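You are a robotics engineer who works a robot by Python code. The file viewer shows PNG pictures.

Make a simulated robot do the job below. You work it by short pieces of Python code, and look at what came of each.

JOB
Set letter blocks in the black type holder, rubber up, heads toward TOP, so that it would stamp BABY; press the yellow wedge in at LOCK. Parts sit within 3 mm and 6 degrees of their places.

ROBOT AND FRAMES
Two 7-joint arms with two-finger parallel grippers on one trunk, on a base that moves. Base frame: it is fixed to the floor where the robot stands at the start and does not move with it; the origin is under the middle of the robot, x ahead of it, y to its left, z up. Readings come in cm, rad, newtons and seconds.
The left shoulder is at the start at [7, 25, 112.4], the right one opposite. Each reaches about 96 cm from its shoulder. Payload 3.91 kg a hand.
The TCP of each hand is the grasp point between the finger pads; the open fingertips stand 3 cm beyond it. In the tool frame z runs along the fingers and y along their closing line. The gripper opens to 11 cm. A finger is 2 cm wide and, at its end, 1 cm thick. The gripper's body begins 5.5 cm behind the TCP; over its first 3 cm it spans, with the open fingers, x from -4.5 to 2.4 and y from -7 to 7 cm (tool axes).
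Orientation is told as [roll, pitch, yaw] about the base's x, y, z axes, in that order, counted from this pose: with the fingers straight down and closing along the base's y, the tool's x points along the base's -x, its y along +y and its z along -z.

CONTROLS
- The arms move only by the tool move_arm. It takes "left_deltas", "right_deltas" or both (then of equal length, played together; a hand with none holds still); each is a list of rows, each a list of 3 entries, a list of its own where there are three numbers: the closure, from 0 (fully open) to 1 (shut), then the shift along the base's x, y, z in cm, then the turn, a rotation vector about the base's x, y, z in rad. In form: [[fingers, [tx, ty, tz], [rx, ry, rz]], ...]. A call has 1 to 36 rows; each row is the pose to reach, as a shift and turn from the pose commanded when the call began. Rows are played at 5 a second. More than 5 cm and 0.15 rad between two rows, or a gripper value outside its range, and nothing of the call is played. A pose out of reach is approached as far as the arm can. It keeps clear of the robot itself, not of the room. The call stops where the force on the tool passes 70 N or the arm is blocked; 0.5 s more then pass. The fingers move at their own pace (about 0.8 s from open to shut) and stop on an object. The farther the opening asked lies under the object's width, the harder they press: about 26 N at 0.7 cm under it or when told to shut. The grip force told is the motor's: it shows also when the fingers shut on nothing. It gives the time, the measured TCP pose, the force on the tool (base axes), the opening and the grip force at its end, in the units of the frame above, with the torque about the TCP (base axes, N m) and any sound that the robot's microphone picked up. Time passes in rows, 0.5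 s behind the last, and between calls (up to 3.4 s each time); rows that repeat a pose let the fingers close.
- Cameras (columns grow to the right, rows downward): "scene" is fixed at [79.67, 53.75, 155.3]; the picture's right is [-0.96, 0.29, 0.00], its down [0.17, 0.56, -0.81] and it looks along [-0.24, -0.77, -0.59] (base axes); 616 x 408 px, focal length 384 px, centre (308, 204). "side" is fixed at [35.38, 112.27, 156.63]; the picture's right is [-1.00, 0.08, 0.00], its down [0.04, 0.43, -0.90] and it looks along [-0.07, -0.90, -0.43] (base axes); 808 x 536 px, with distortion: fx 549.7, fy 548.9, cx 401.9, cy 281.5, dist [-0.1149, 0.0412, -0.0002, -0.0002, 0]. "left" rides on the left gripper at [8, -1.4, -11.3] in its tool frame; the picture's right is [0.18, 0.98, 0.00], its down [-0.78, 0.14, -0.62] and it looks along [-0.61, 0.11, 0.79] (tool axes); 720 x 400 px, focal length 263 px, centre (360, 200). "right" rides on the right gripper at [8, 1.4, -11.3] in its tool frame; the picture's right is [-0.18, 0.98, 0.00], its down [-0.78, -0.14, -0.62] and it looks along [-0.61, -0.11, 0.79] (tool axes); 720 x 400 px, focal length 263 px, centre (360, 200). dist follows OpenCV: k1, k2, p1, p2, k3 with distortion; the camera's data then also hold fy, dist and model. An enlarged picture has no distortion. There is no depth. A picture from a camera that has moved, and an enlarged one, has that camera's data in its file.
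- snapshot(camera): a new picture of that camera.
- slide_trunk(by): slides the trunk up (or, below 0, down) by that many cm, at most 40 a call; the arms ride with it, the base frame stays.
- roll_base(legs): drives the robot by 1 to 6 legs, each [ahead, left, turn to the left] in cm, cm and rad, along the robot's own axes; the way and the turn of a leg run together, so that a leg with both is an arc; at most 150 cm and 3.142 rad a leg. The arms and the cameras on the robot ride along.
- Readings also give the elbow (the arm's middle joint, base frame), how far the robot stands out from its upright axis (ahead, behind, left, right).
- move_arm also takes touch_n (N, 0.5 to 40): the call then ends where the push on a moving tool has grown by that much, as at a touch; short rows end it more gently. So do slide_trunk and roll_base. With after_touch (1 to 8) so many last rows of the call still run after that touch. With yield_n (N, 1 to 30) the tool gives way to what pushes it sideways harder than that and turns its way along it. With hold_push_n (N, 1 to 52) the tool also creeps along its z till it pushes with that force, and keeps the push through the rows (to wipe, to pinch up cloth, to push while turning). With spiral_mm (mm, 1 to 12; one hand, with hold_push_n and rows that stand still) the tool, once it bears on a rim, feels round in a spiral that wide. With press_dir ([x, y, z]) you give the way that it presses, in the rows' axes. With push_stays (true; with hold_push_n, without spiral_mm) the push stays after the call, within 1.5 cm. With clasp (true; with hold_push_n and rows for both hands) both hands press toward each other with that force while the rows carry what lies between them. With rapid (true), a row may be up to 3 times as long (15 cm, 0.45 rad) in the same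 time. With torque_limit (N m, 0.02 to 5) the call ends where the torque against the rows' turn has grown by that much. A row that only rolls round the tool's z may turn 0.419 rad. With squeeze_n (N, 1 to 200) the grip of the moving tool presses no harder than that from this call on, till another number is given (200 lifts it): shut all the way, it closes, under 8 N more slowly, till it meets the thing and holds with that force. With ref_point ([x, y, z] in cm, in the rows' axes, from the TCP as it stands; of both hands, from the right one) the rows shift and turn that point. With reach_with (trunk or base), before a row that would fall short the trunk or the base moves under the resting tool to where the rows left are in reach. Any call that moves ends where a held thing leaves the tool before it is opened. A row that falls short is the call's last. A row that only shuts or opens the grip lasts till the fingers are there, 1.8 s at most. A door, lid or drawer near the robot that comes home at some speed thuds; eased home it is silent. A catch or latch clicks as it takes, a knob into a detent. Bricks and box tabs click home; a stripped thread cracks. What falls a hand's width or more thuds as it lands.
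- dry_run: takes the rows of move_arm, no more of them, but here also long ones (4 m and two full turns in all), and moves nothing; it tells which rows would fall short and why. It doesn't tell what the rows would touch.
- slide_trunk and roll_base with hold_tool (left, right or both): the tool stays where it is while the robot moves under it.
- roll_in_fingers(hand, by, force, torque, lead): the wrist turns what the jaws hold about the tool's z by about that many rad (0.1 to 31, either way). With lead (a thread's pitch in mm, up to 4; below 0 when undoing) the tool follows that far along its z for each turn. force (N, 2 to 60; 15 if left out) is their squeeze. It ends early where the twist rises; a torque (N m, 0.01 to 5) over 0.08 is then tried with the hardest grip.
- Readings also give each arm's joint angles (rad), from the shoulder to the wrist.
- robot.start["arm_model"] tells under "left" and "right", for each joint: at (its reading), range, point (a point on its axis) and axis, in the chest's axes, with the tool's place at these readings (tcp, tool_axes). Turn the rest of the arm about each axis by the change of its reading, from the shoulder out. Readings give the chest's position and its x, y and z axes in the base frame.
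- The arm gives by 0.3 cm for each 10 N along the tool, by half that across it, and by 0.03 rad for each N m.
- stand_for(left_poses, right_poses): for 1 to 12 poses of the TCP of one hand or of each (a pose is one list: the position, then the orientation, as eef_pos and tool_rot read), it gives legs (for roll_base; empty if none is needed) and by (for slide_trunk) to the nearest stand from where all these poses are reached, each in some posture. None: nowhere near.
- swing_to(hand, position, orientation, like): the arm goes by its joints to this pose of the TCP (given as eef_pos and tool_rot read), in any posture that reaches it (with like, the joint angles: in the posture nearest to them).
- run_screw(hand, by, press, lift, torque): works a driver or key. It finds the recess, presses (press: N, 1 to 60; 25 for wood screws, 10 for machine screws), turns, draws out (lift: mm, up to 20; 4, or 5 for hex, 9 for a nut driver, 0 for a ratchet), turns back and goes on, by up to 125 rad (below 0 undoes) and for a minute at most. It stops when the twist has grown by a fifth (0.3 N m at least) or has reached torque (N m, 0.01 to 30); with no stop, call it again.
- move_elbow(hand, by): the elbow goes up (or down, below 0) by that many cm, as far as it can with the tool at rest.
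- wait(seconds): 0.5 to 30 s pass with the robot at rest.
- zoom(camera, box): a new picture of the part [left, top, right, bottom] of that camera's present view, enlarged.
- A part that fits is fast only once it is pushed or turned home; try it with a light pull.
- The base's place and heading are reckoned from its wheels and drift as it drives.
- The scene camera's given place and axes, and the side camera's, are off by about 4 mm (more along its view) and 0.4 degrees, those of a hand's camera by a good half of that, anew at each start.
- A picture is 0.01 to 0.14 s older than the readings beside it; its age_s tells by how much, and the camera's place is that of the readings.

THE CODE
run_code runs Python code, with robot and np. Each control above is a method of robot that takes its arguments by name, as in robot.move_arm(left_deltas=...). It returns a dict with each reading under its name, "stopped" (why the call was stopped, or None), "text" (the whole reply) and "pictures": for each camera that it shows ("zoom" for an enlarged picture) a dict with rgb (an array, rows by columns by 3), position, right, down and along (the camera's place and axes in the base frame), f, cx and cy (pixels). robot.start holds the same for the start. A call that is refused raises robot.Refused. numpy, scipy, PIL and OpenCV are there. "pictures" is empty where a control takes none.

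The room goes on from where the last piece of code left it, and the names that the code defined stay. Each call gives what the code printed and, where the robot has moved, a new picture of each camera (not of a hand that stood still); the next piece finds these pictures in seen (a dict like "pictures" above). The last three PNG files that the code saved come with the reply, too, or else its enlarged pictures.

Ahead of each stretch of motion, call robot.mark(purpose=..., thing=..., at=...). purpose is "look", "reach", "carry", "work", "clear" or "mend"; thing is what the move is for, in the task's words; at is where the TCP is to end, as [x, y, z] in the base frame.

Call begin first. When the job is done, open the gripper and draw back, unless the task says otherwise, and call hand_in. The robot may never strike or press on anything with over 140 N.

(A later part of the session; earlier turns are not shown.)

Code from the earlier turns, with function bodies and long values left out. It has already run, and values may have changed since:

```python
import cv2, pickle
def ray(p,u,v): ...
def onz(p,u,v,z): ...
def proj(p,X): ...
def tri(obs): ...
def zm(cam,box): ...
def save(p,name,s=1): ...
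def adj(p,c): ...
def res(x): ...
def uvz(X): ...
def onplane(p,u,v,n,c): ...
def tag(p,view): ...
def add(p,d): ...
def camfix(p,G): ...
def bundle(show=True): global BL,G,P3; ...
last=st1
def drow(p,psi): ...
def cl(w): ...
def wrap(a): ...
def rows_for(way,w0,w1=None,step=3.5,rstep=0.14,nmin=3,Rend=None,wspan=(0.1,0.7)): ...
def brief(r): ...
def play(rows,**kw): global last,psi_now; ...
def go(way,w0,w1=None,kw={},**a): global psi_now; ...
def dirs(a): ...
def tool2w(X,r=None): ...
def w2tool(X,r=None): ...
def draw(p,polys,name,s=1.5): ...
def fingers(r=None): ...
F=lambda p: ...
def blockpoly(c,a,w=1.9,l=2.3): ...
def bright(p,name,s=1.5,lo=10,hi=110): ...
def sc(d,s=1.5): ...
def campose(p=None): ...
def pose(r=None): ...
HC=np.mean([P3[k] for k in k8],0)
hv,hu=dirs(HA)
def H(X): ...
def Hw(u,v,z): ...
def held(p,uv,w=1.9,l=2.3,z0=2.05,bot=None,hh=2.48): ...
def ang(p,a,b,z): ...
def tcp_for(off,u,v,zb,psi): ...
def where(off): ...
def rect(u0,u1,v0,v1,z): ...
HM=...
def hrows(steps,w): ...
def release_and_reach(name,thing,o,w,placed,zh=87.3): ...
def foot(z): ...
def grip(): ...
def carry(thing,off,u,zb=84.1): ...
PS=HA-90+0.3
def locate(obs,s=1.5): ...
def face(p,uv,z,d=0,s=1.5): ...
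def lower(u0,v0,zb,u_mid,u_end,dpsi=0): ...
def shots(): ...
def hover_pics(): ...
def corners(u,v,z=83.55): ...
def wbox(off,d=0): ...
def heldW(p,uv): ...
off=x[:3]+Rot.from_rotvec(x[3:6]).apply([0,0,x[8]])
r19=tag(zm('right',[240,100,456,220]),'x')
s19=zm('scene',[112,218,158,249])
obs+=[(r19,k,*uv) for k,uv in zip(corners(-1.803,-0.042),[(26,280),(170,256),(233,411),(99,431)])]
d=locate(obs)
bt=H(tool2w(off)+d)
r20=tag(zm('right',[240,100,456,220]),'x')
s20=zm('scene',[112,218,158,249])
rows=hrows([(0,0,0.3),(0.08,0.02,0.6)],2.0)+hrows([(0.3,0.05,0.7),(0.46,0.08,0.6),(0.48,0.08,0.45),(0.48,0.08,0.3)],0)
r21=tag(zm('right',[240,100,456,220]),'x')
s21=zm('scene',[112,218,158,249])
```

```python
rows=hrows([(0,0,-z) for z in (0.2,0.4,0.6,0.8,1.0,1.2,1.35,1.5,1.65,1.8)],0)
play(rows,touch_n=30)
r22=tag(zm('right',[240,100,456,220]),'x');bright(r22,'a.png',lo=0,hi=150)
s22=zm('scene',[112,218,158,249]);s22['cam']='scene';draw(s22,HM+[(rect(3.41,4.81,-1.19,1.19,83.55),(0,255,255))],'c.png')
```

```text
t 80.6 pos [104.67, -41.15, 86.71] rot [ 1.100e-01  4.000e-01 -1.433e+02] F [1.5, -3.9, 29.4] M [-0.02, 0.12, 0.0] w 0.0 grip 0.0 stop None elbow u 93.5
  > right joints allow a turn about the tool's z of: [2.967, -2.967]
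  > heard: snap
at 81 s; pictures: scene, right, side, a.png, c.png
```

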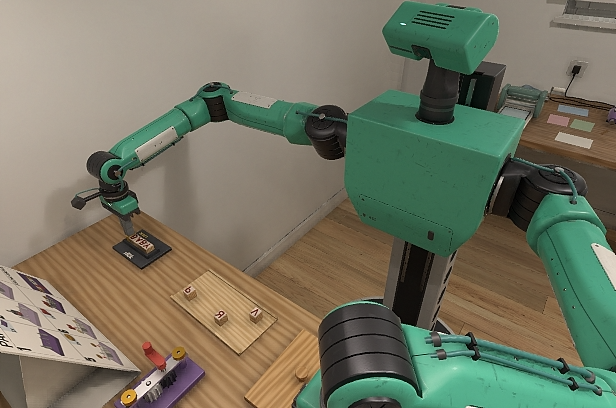

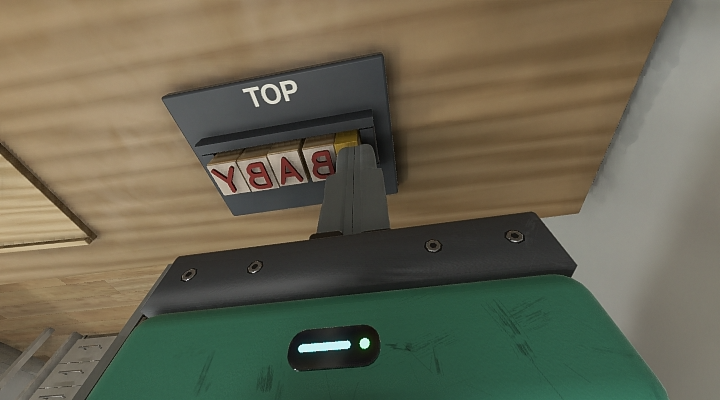

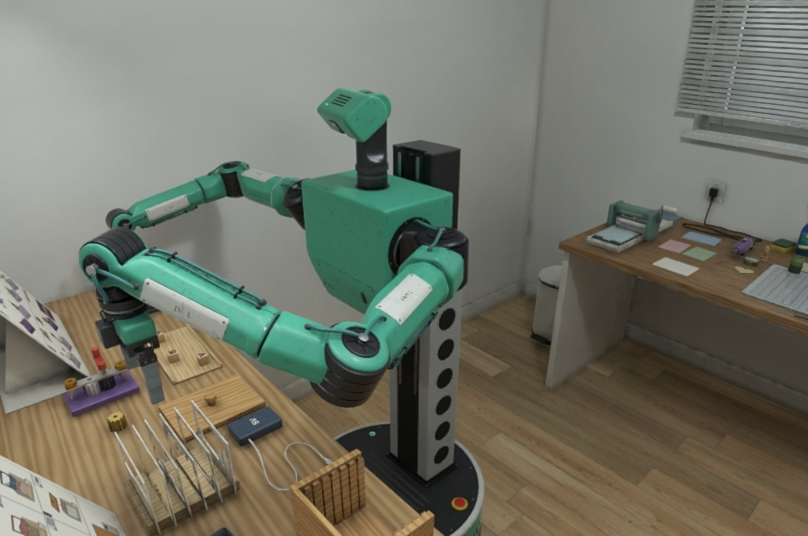

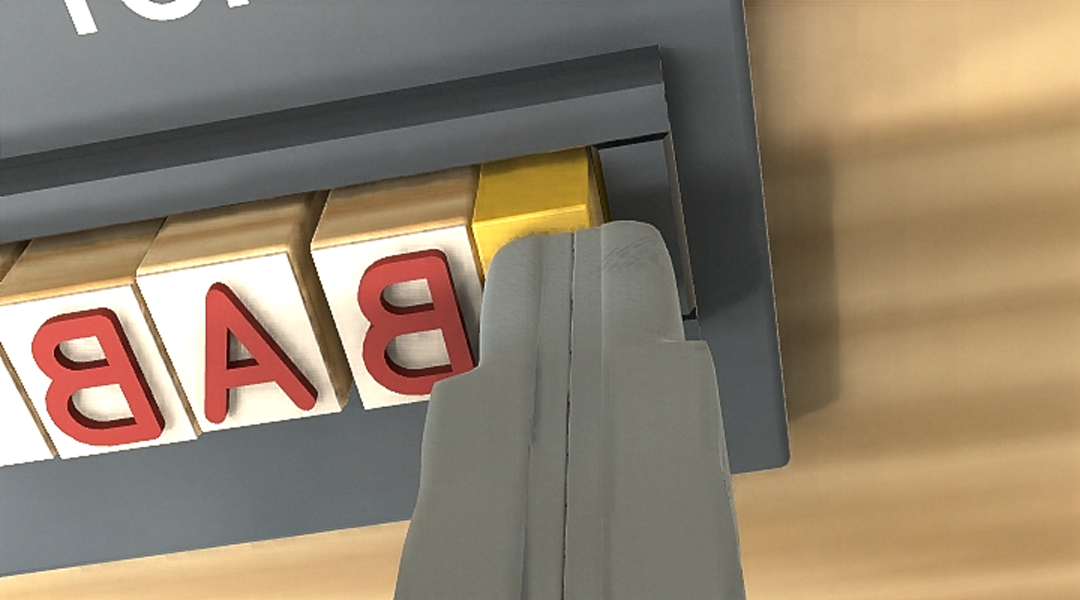

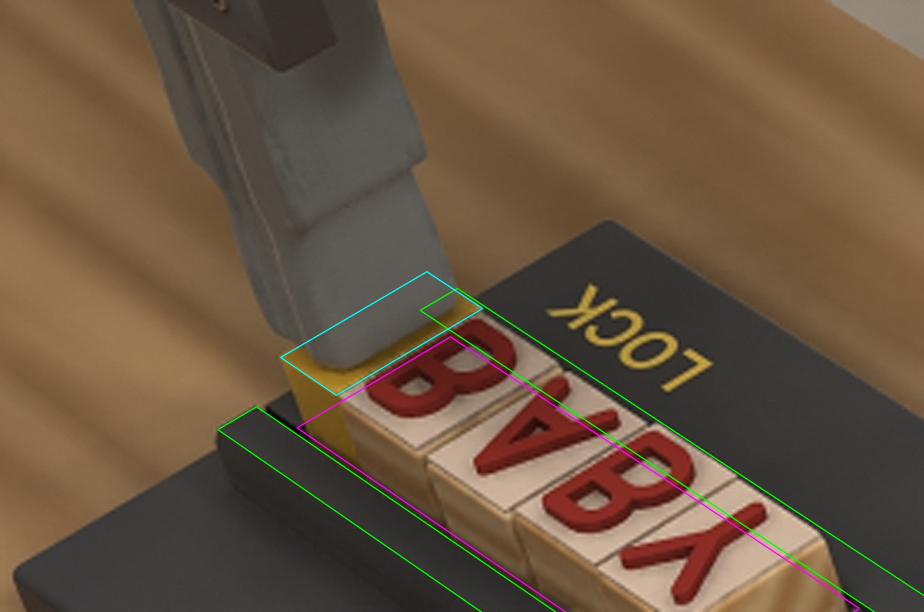

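```python
robot.mark(purpose='reach',thing='yellow wedge',at=list(Hw(4.65,0.07,85.7)))
zs=[0.8,1.7,2.4,2.8,3.0,3.0,3.0,3.0,3.0,3.0,2.9,2.8,2.6,2.4,2.2,2.1]
an=np.r_[0,0,np.cumsum([1,2,3,3,3,3,3,3,3,3,3,3,2,1])/36*90.0]
ws=np.interp(np.arange(16),[2,10],[0,3.5])
rows=[hrows([(0.03*a/90,0.05*a/90,z,a)],w)[0] for z,a,w in zip(zs,an,ws)]
play(rows);psi_now=PS
print(H(pose()[0]),H(np.array(last['right_eef_pos'])))
r23=tag(zm('right',[250,70,466,190]),'x');draw(r23,HM+foot(83.55)+[(rect(3.45,4.85,-1.19,1.19,83.55),(0,255,255))],'a.png')
s23=zm('scene',[112,218,158,249]);s23['cam']='scene';draw(s23,HM+[(rect(3.45,4.85,-1.19,1.19,83.55),(0,255,255))],'c.png')
```

```text
t 84.1 pos [104.91, -41.18, 87.36] rot [ -0.46  -0.11 -53.46] F [0.8, 0.5, 0.4] M [-0.02, 0.01, -0.01] w 3.51 grip 0.1 stop None elbow u 93.1
  > right joints allow a turn about the tool's z of: [4.538, -1.396]
[4.6150e+00 5.9000e-02 8.7309e+01] [ 4.553  0.149 87.36 ]
at 84 s; pictures: scene, right, side, a.png, c.png
```

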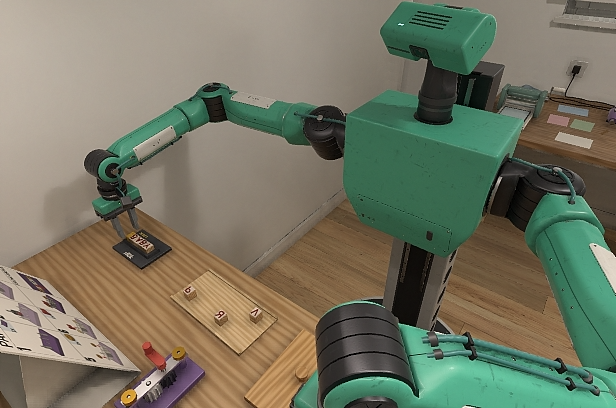

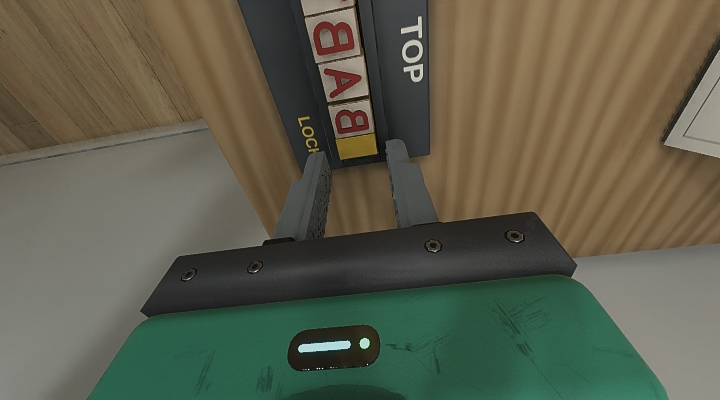

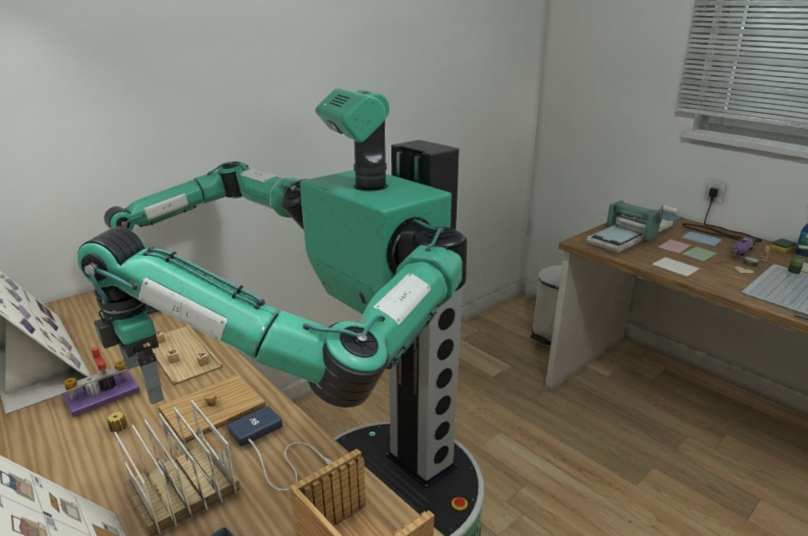

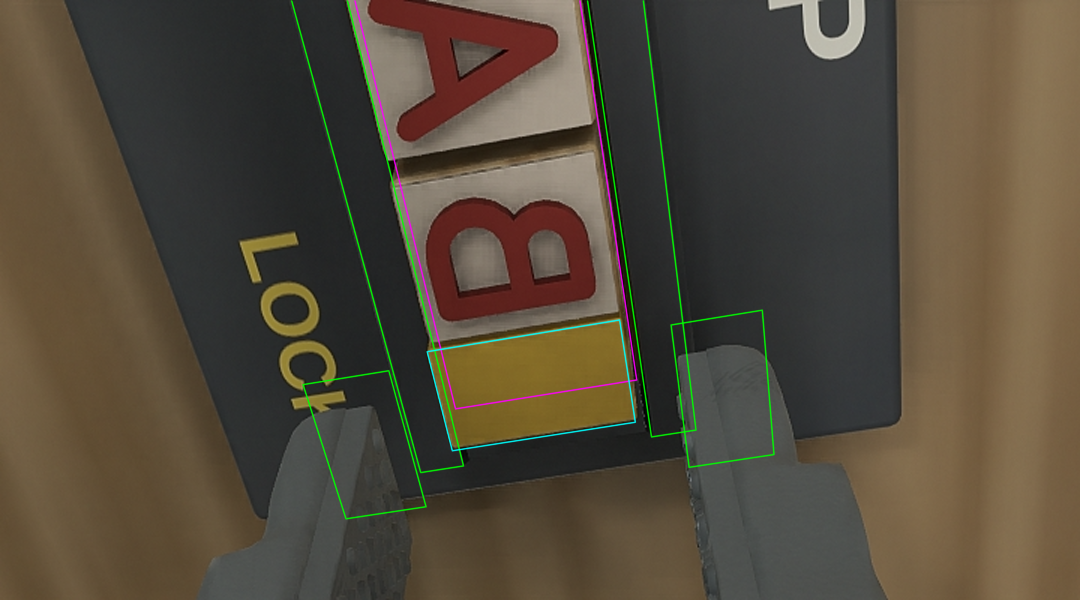

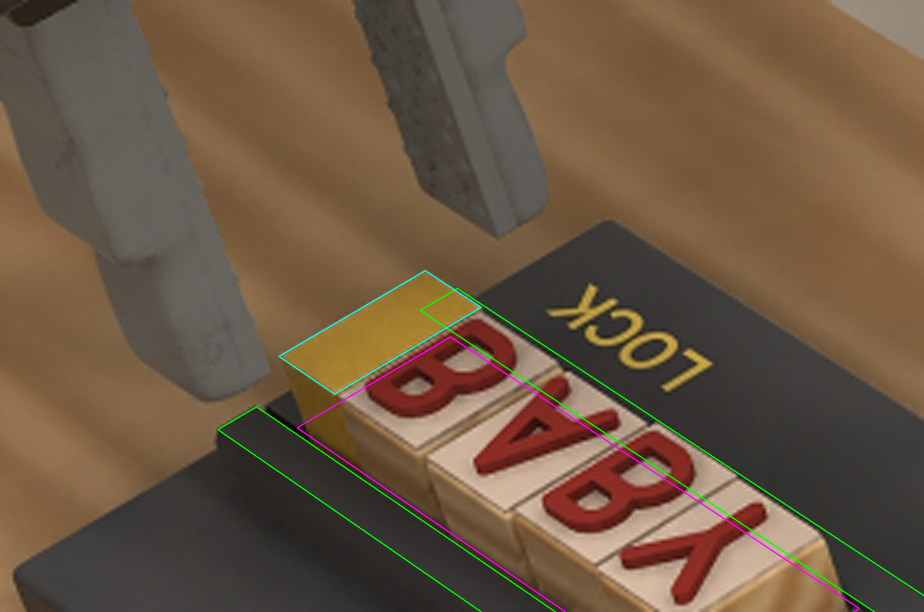

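```python
play(hrows([(0.04,0,-0.4),(0.08,0,-1.0),(0.08,0,-1.4),(0.08,0,-1.58)],3.5),touch_n=5)
assert last['stopped'] is None
robot.mark(purpose='work',thing='yellow wedge',at=list(Hw(4.68,0.07,85.9)))
play([[1.0,[0,0,0],[0,0,0]]],squeeze_n=14)
sa=zm('scene',[112,218,158,249]);ra=zm('right',[250,70,466,190])
play(hrows([(0,0,0.08),(0,0,0.16),(0,0,0.23),(0,0,0.28),(0,0,0.28),(0,0,0.28)],0),touch_n=5)
sb=zm('scene',[112,218,158,249]);rb=zm('right',[250,70,466,190])
save(np.hstack([sa['rgb'],sb['rgb']]),'a.png');save(np.vstack([ra['rgb'],rb['rgb']]),'b.png')
```

```text
t 85.3 pos [104.75, -41.39, 85.79] rot [ -0.46  -0.11 -53.63] F [-0.3, 0.3, 0.4] M [-0.02, 0.0, 0.03] w 3.51 grip 0.1 stop None elbow u 93.3
  > right joints allow a turn about the tool's z of: [4.538, -1.396]
t 86.3 pos [104.72, -41.18, 85.81] rot [ -0.17   0.   -53.57] F [-0.6, 0.1, -0.4] M [-0.02, 0.0, 0.02] w 2.34 grip 9.3 stop None elbow u 93.2
  > right joints allow a turn about the tool's z of: [4.538, -1.396]
t 87.7 pos [104.67, -41.27, 86.11] rot [ -0.17   0.   -53.57] F [0.1, 1.0, 0.5] M [-0.01, 0.02, 0.04] w 2.33 grip 11.8 stop None elbow u 93.5
  > right joints allow a turn about the tool's z of: [4.538, -1.396]
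  > heard: pop
at 88 s; pictures: scene, right, side, a.png, b.png
```

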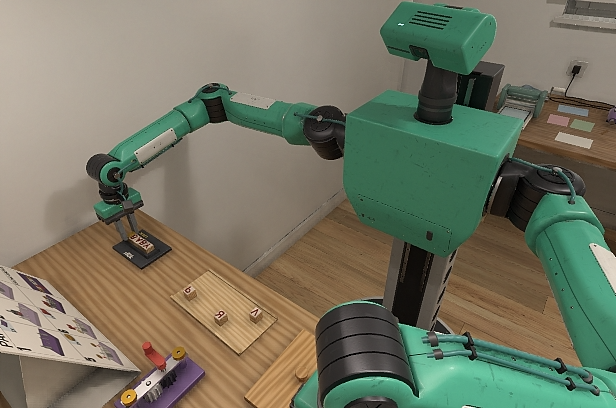

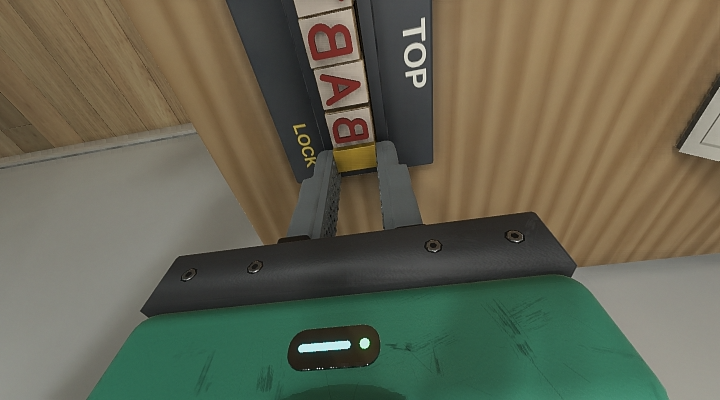

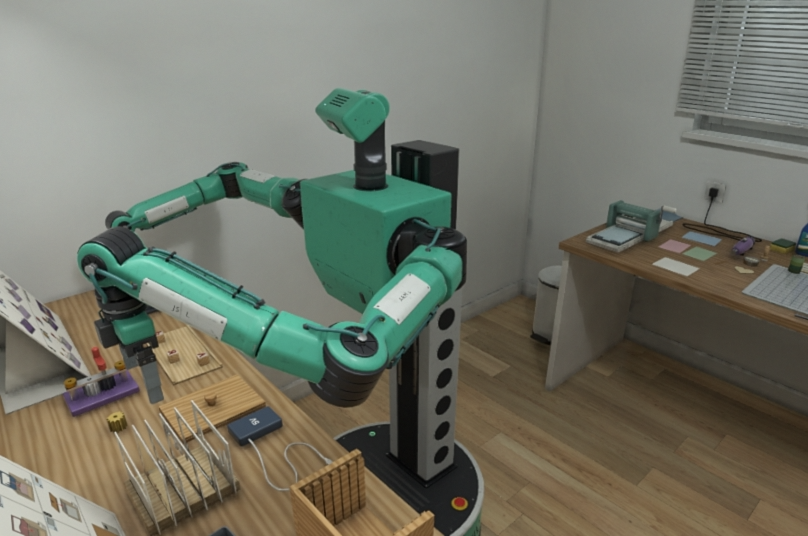

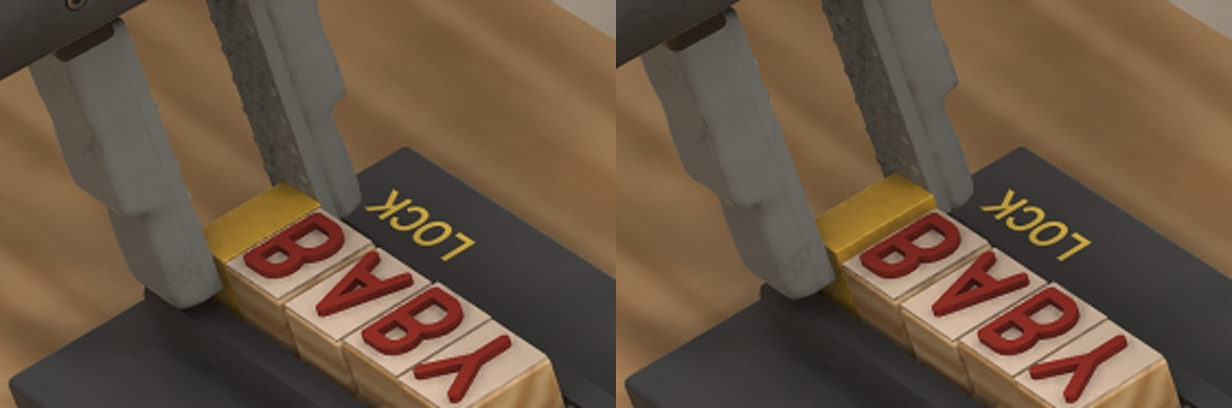

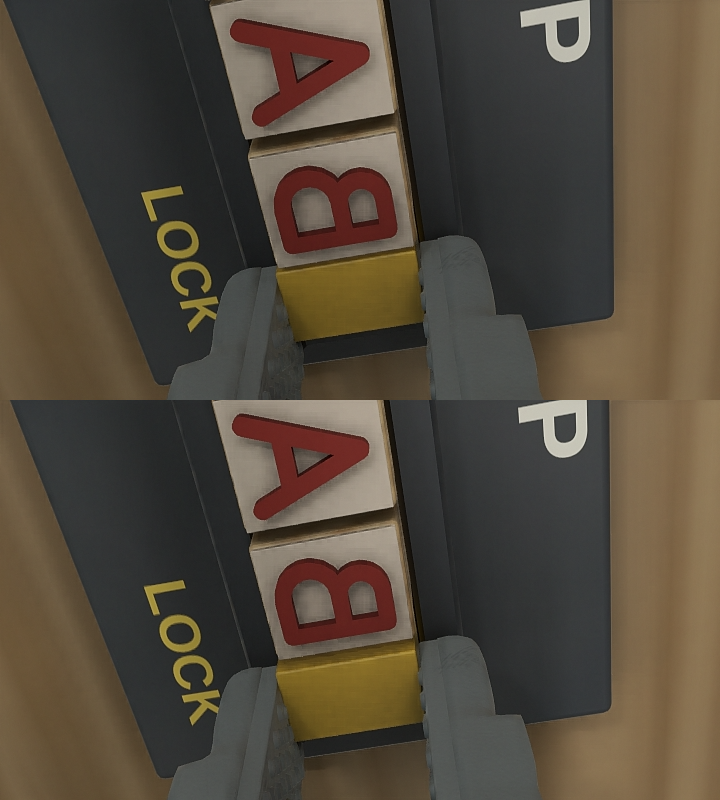

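```python
robot.mark(purpose='mend',thing='yellow wedge',at=list(Hw(4.62,0.07,85.75)))
play(hrows([(-0.07,0,0.02),(-0.13,0,0.05),(-0.13,0,0.08),(-0.03,0,0.3),(0,0,0.7),(0,0,1.0),(0,0,1.1)],0),squeeze_n=200)
r24=tag(zm('right',[250,70,466,190]),'x');r24a=tag(zm('right',[235,0,469,130]),'x');bright(r24,'a.png',lo=0,hi=150);bright(r24a,'b.png',lo=0,hi=190)
s24=zm('scene',[112,218,158,249]);s24['cam']='scene';draw(s24,[(rect(u-.95,u+.95,-1.15,1.15,83.55),(255,255,0)) for u in(-3.85,-1.8,0.25,2.3)],'c.png')
```

```text
t 89.2 pos [104.88, -41.26, 87.12] rot [ -0.29   0.11 -53.57] F [-0.5, 0.9, 0.2] M [-0.02, -0.01, -0.01] w 2.28 grip 24.7 stop None elbow u 93.3
  > right joints allow a turn about the tool's z of: [4.538, -1.396]
at 89 s; pictures: scene, right, side, a.png, b.png, c.png
```

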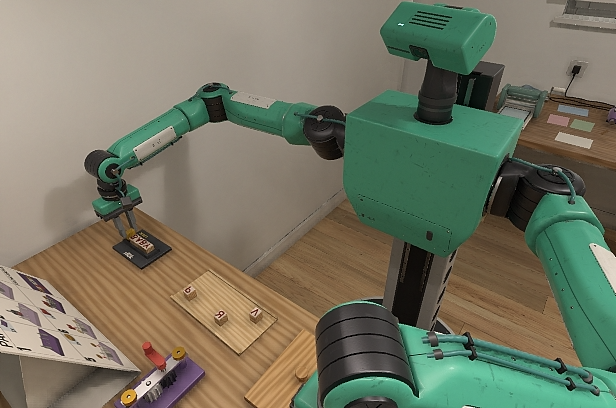

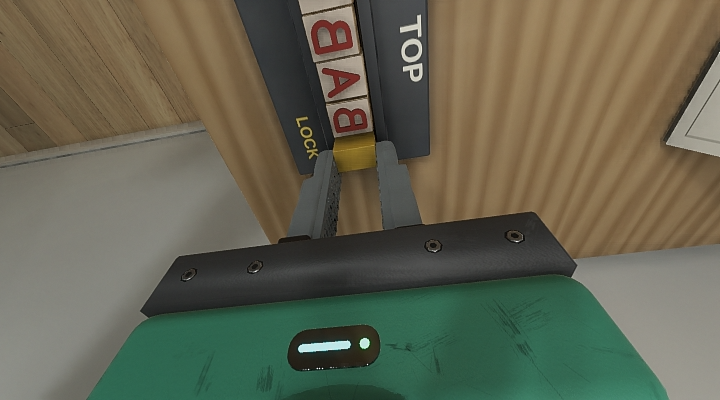

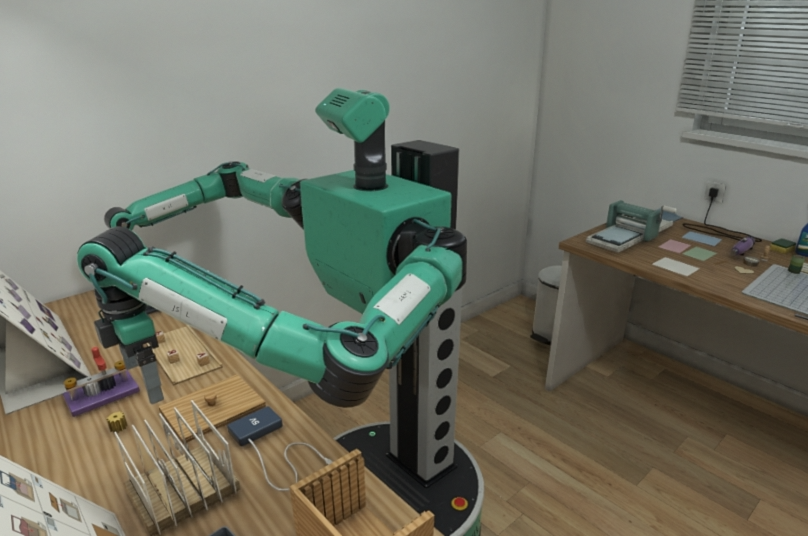

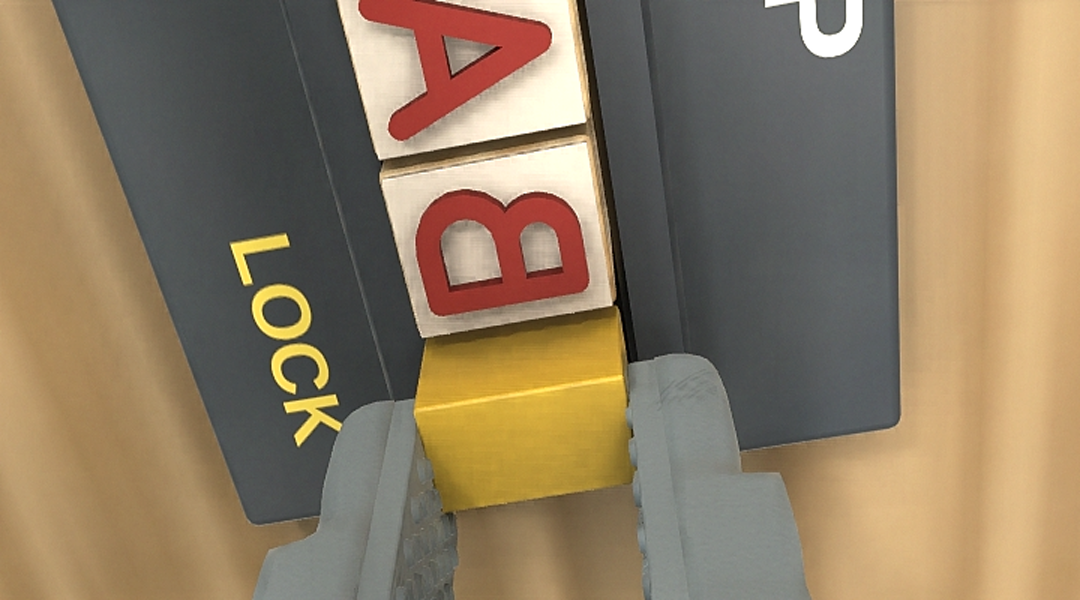

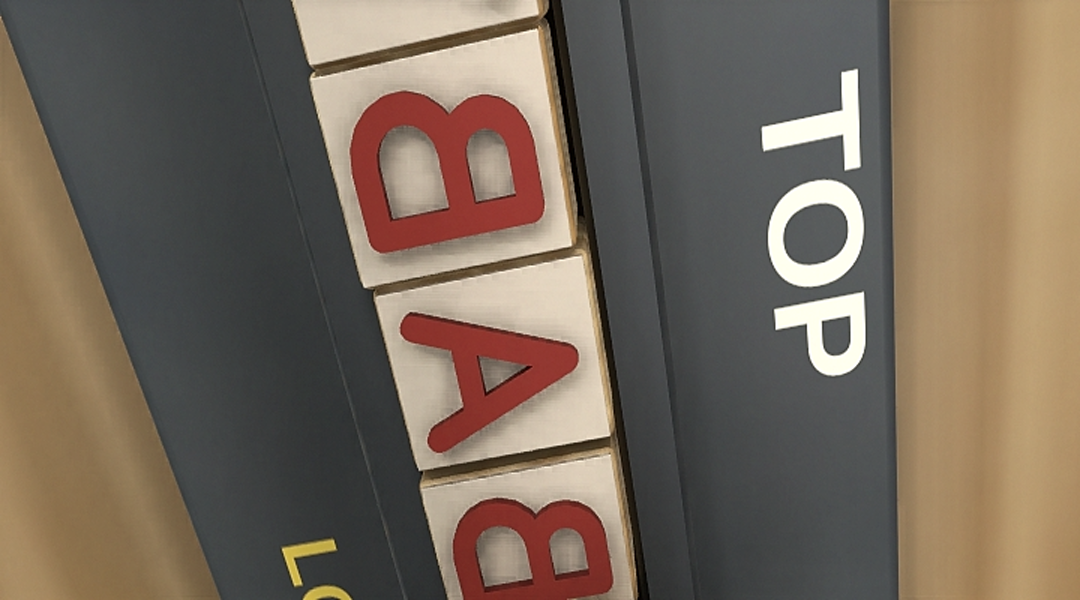

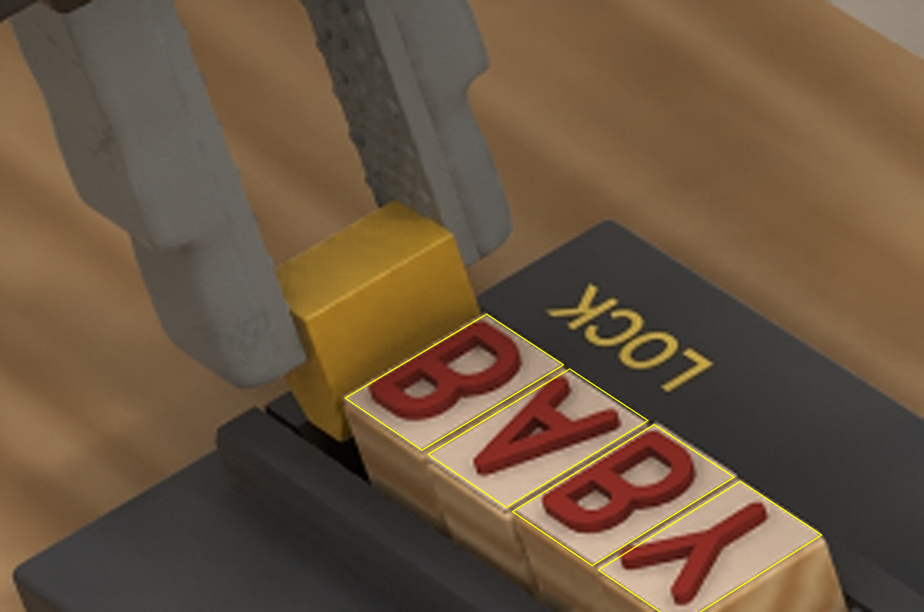

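```python
robot.mark(purpose='work',thing='yellow wedge',at=list(Hw(4.62,0.07,85.75)))
play(hrows([(0,0,-z) for z in (0.25,0.6,0.95,1.25,1.5,1.7,1.9,2.1,2.25,2.4,2.5,2.5)],0),touch_n=24)
r25=tag(zm('right',[250,70,466,190]),'x');bright(r25,'a.png',lo=0,hi=150)
s25=zm('scene',[112,218,158,249]);s25['cam']='scene';draw(s25,[(rect(3.45,4.85,-1.19,1.19,83.55),(0,255,255))],'c.png')
```

```text
t 91.8 pos [104.88, -41.21, 85.91] rot [  0.11   0.06 -53.63] F [-2.2, 0.0, 22.9] M [-0.02, 0.15, 0.04] w 2.32 grip 24.8 stop None elbow u 93.3
  > right joints allow a turn about the tool's z of: [4.538, -1.396]
  > heard: snap
at 92 s; pictures: scene, right, side, a.png, c.png
```

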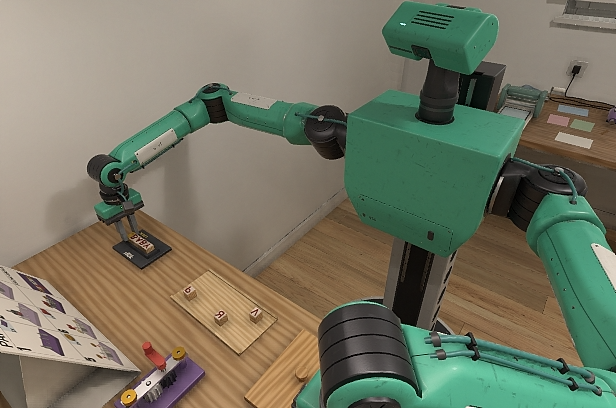

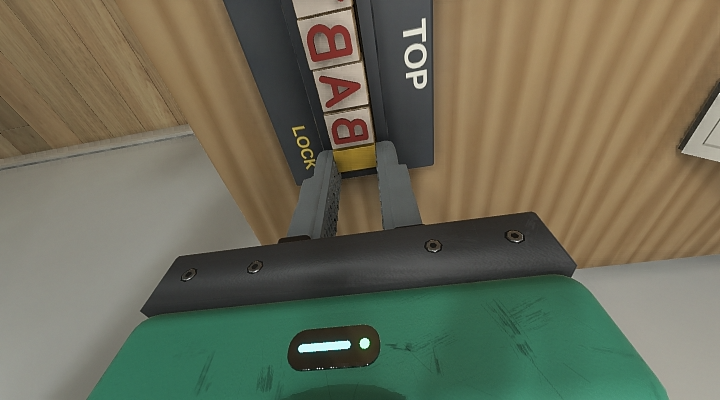

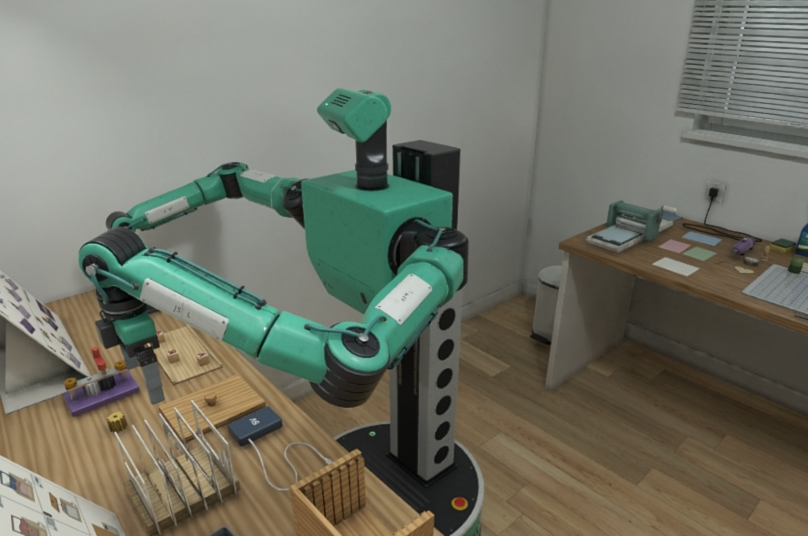

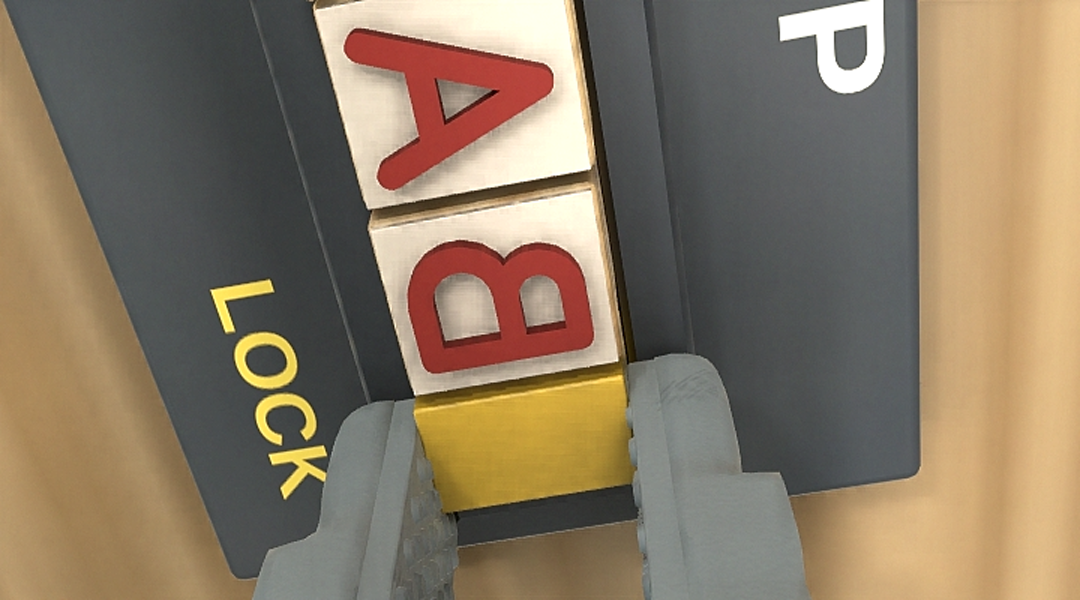

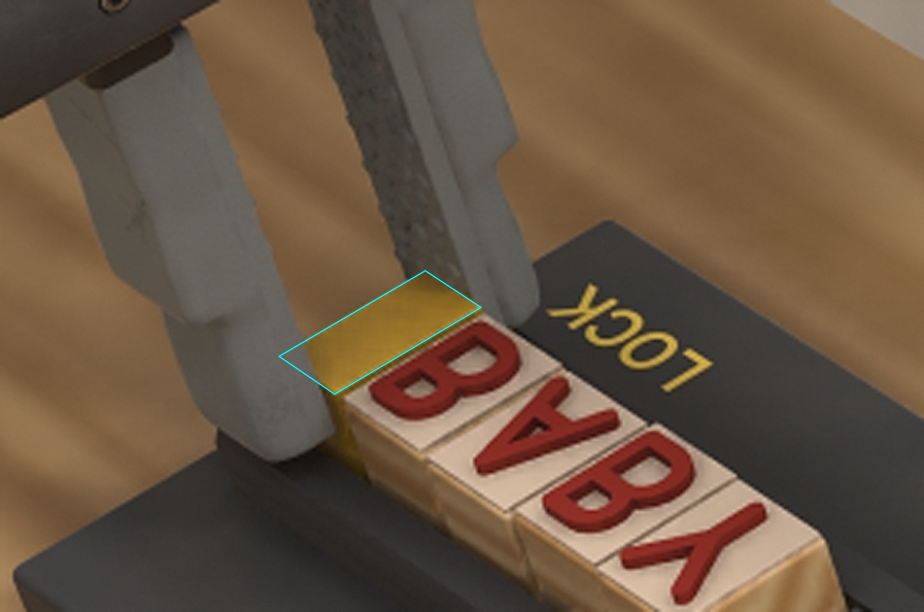

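```python
play(hrows([(0,0,z) for z in (0.3,0.65,0.9,1.04,1.04,1.04,1.04)],0))
fz=last['right_force'][2]
if 'pop' not in last['text'] and fz>-1.2:
    dz=float(np.clip((fz+1.8)/24,0.03,0.2));print('dz',dz)
    play(hrows([(0,0,z) for z in (dz/2,dz,dz,dz,dz)],0))
r26=tag(zm('right',[250,70,466,190]),'x');bright(r26,'a.png',lo=0,hi=150)
s26=zm('scene',[112,218,158,249]);s26['cam']='scene';draw(s26,[(rect(3.45,4.85,-1.19,1.19,83.55),(0,255,255))],'c.png')
```

```text
t 93.3 pos [104.88, -41.2, 85.91] rot [  0.    0.  -53.4] F [-1.5, 0.2, 2.4] M [-0.04, -0.06, 0.06] w 2.28 grip 25.3 stop None elbow u 93.4
  > right joints allow a turn about the tool's z of: [4.538, -1.396]
dz 0.17500000000000002
t 94.4 pos [104.88, -41.2, 85.91] rot [  0.    0.  -53.4] F [-2.0, 2.7, -1.7] M [0.02, -0.1, 0.0] w 2.28 grip 25.1 stop None elbow u 93.2
  > right joints allow a turn about the tool's z of: [4.538, -1.396]
at 94 s; pictures: scene, side, a.png, c.png
```

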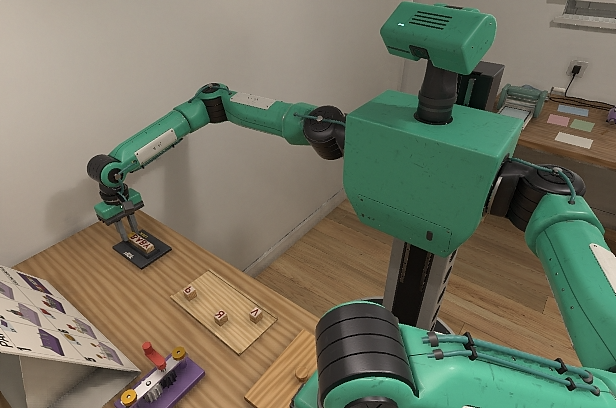

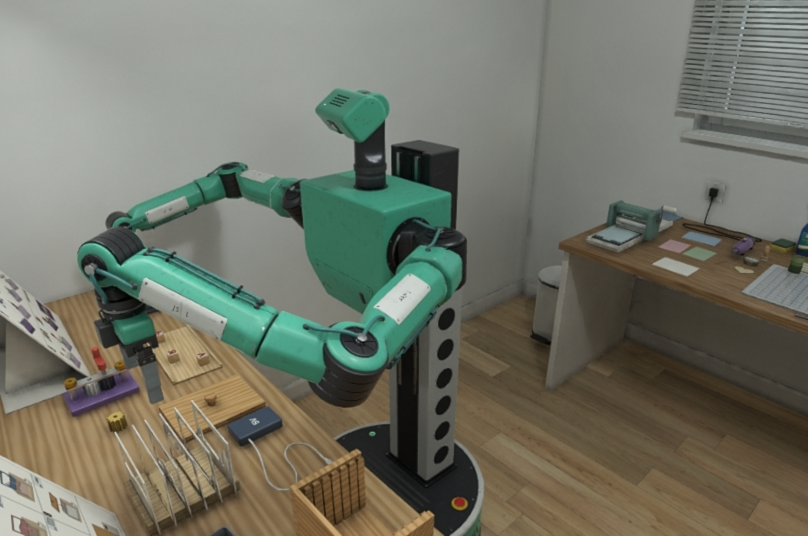

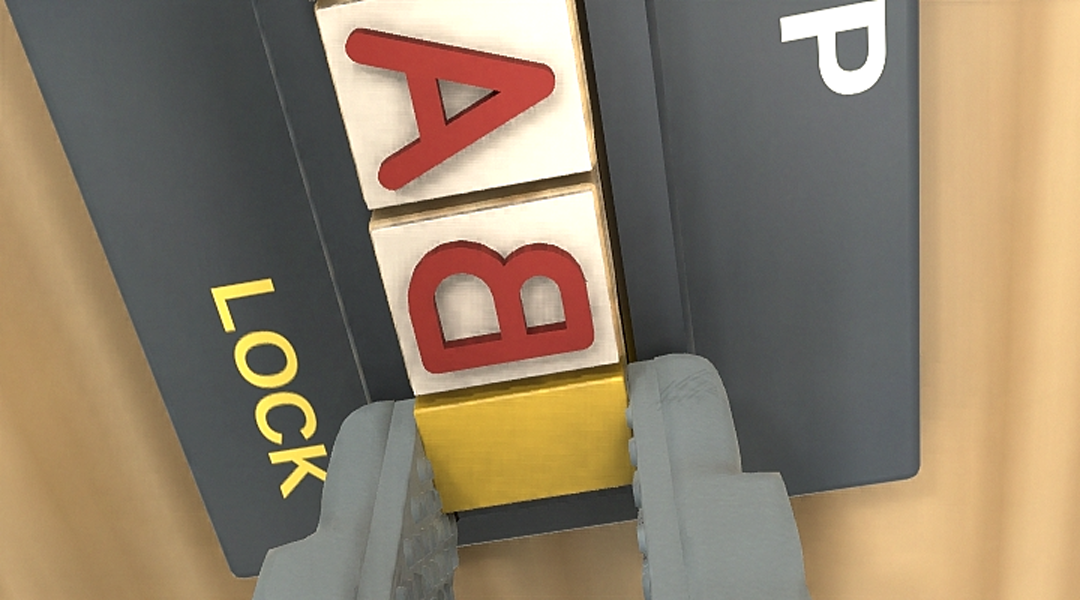

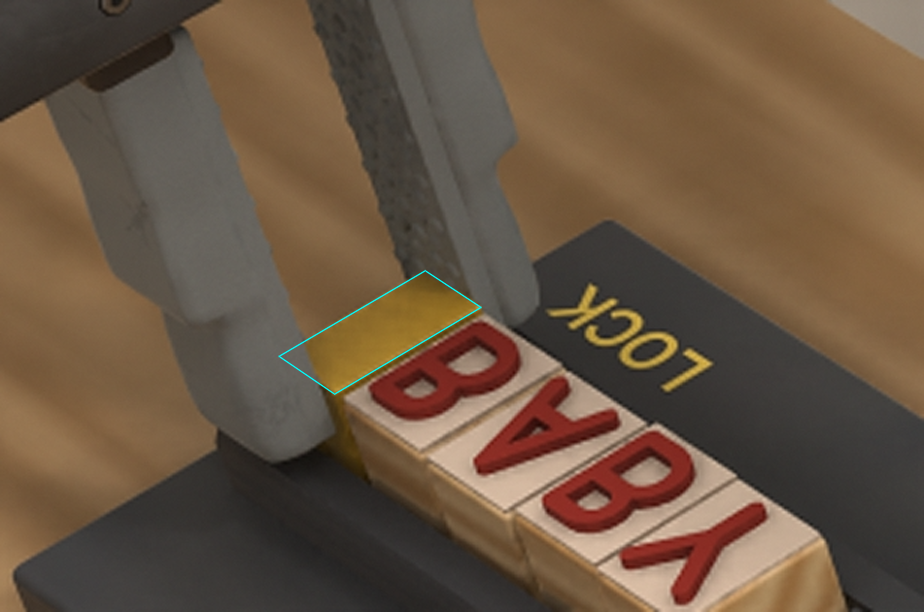

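```python
e=Hw(0,-6,99)
robot.mark(purpose='clear',thing='yellow wedge',at=list(e))
play(hrows([(0,0,-0.12)],0)+hrows([(0,0,-0.12),(0,0,-0.12)],4.2))
assert last['right_width']>3.5
p,_=pose()
go([[p[0],p[1],90,PS],[p[0],p[1],94,PS],[e[0],e[1],99,PS]],4.2,11,wspan=(0.1,0.9))
rf=tag(zm('right',[300,30,516,150]),'x');bright(rf,'a.png',lo=0,hi=200)
sf=zm('scene',[117,224,169,259]);sf['cam']='scene'
draw(sf,HM[:2]+[(rect(u-.95,u+.95,-1.15,1.15,83.55),(255,255,0)) for u in(-3.84,-1.77,0.29,2.36)]+[(rect(3.43,4.83,-1.19,1.19,83.55),(0,255,255))],'b.png')
# what it would print: the top plane seen square on, mirrored
us,vs=np.meshgrid(np.linspace(6.5,-6.5,780),np.linspace(2.5,-2.5,300))
X=HC*[1,1,0]+us[...,None]*hu+vs[...,None]*hv+[0,0,83.6];m=proj(F(rf),X).astype(np.float32)
save(cv2.remap(rf['rgb'],m[...,0],m[...,1],cv2.INTER_CUBIC),'c.png')
```

```text
t 95.3 pos [104.85, -41.37, 85.77] rot [ -0.06  -0.06 -53.51] F [-0.4, -0.4, -0.3] M [-0.01, 0.0, 0.02] w 4.19 grip 0.0 stop None elbow u 93.2
  > right joints allow a turn about the tool's z of: [4.538, -1.396]
7 rows
t 97.1 pos [97.4, -41.0, 98.98] rot [ -0.06   0.06 -52.65] F [0.0, 0.6, 0.2] M [0.01, -0.01, 0.02] w 11.01 grip 0.0 stop None elbow u 93.2
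  > right joints allow a turn about the tool's z of: [4.363, -1.396]
at 97 s; pictures: scene, right, side, a.png, b.png, c.png
```

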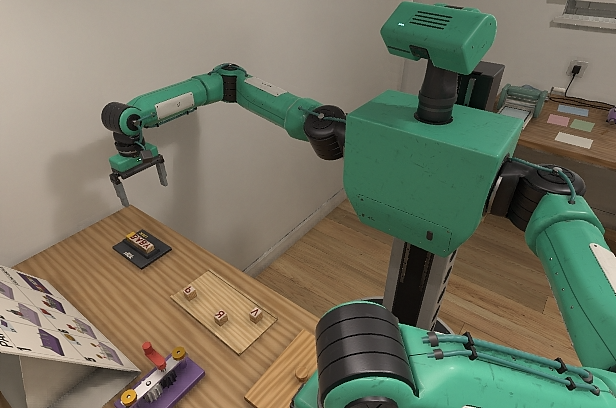

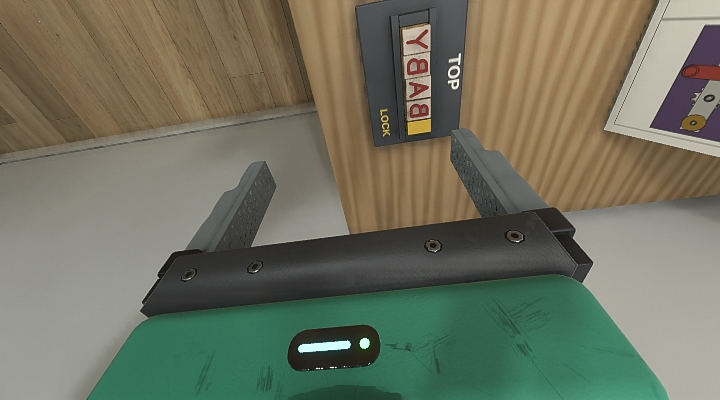

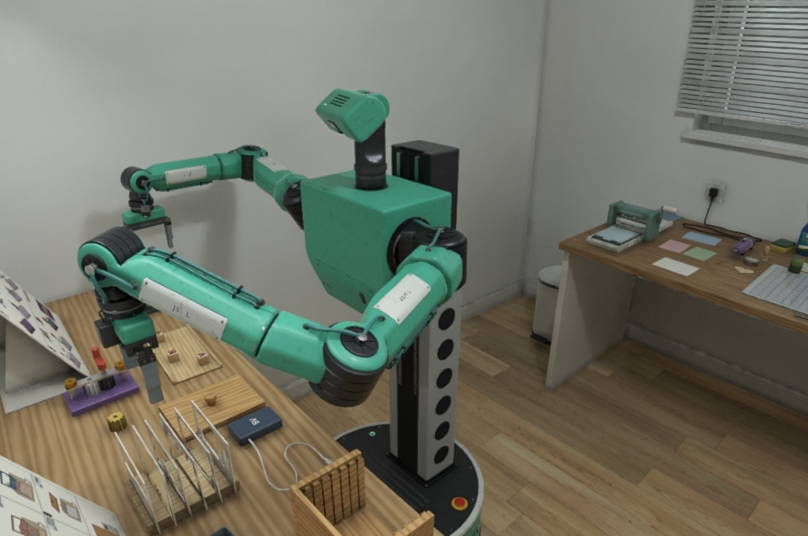

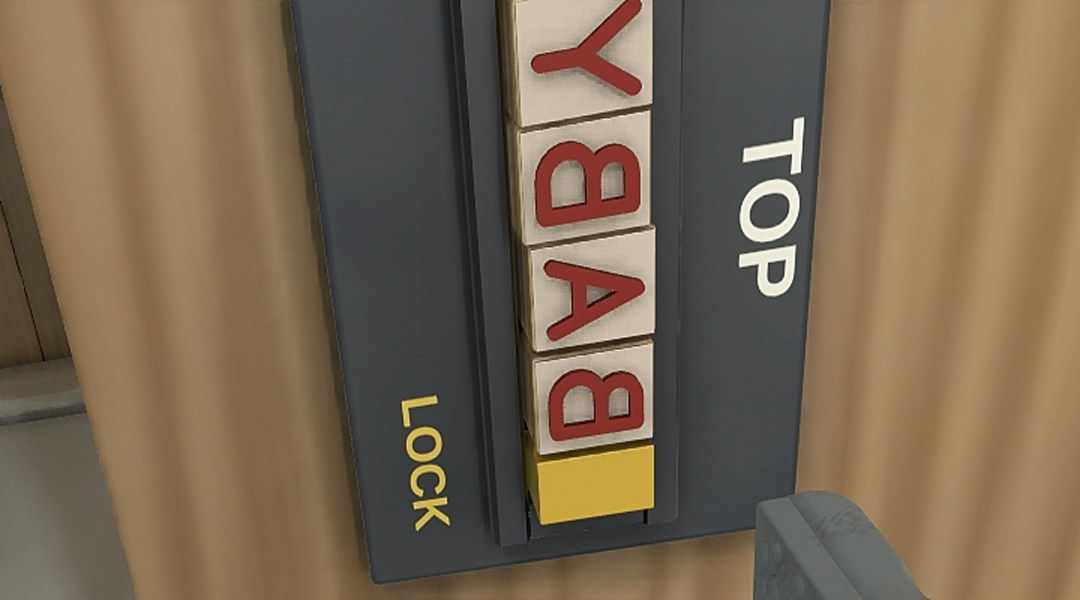

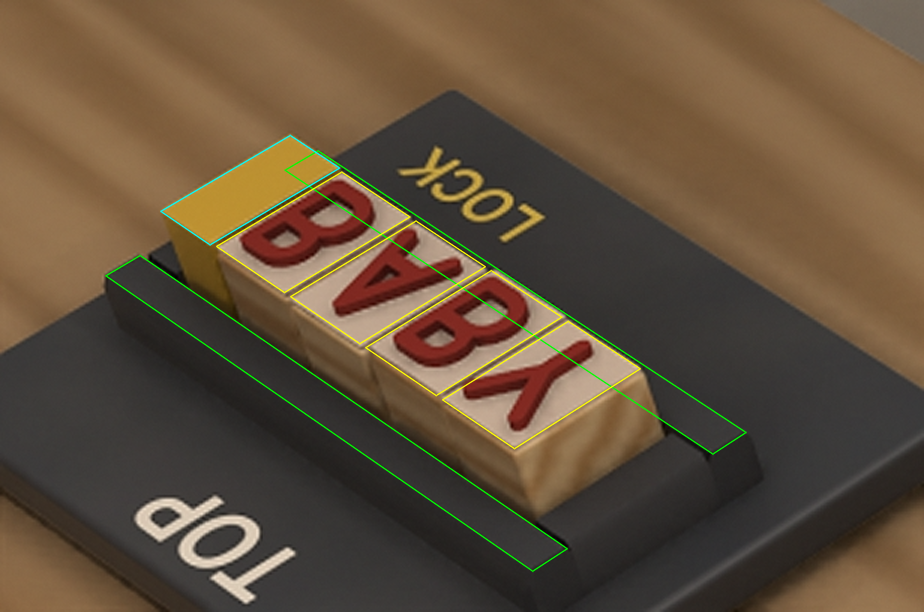

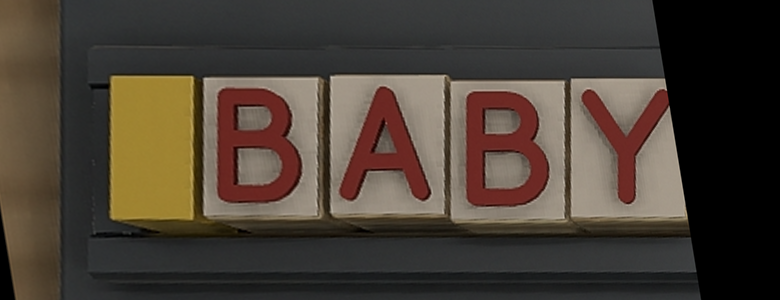

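Request:
hand_in()

```text
Handed in.
```

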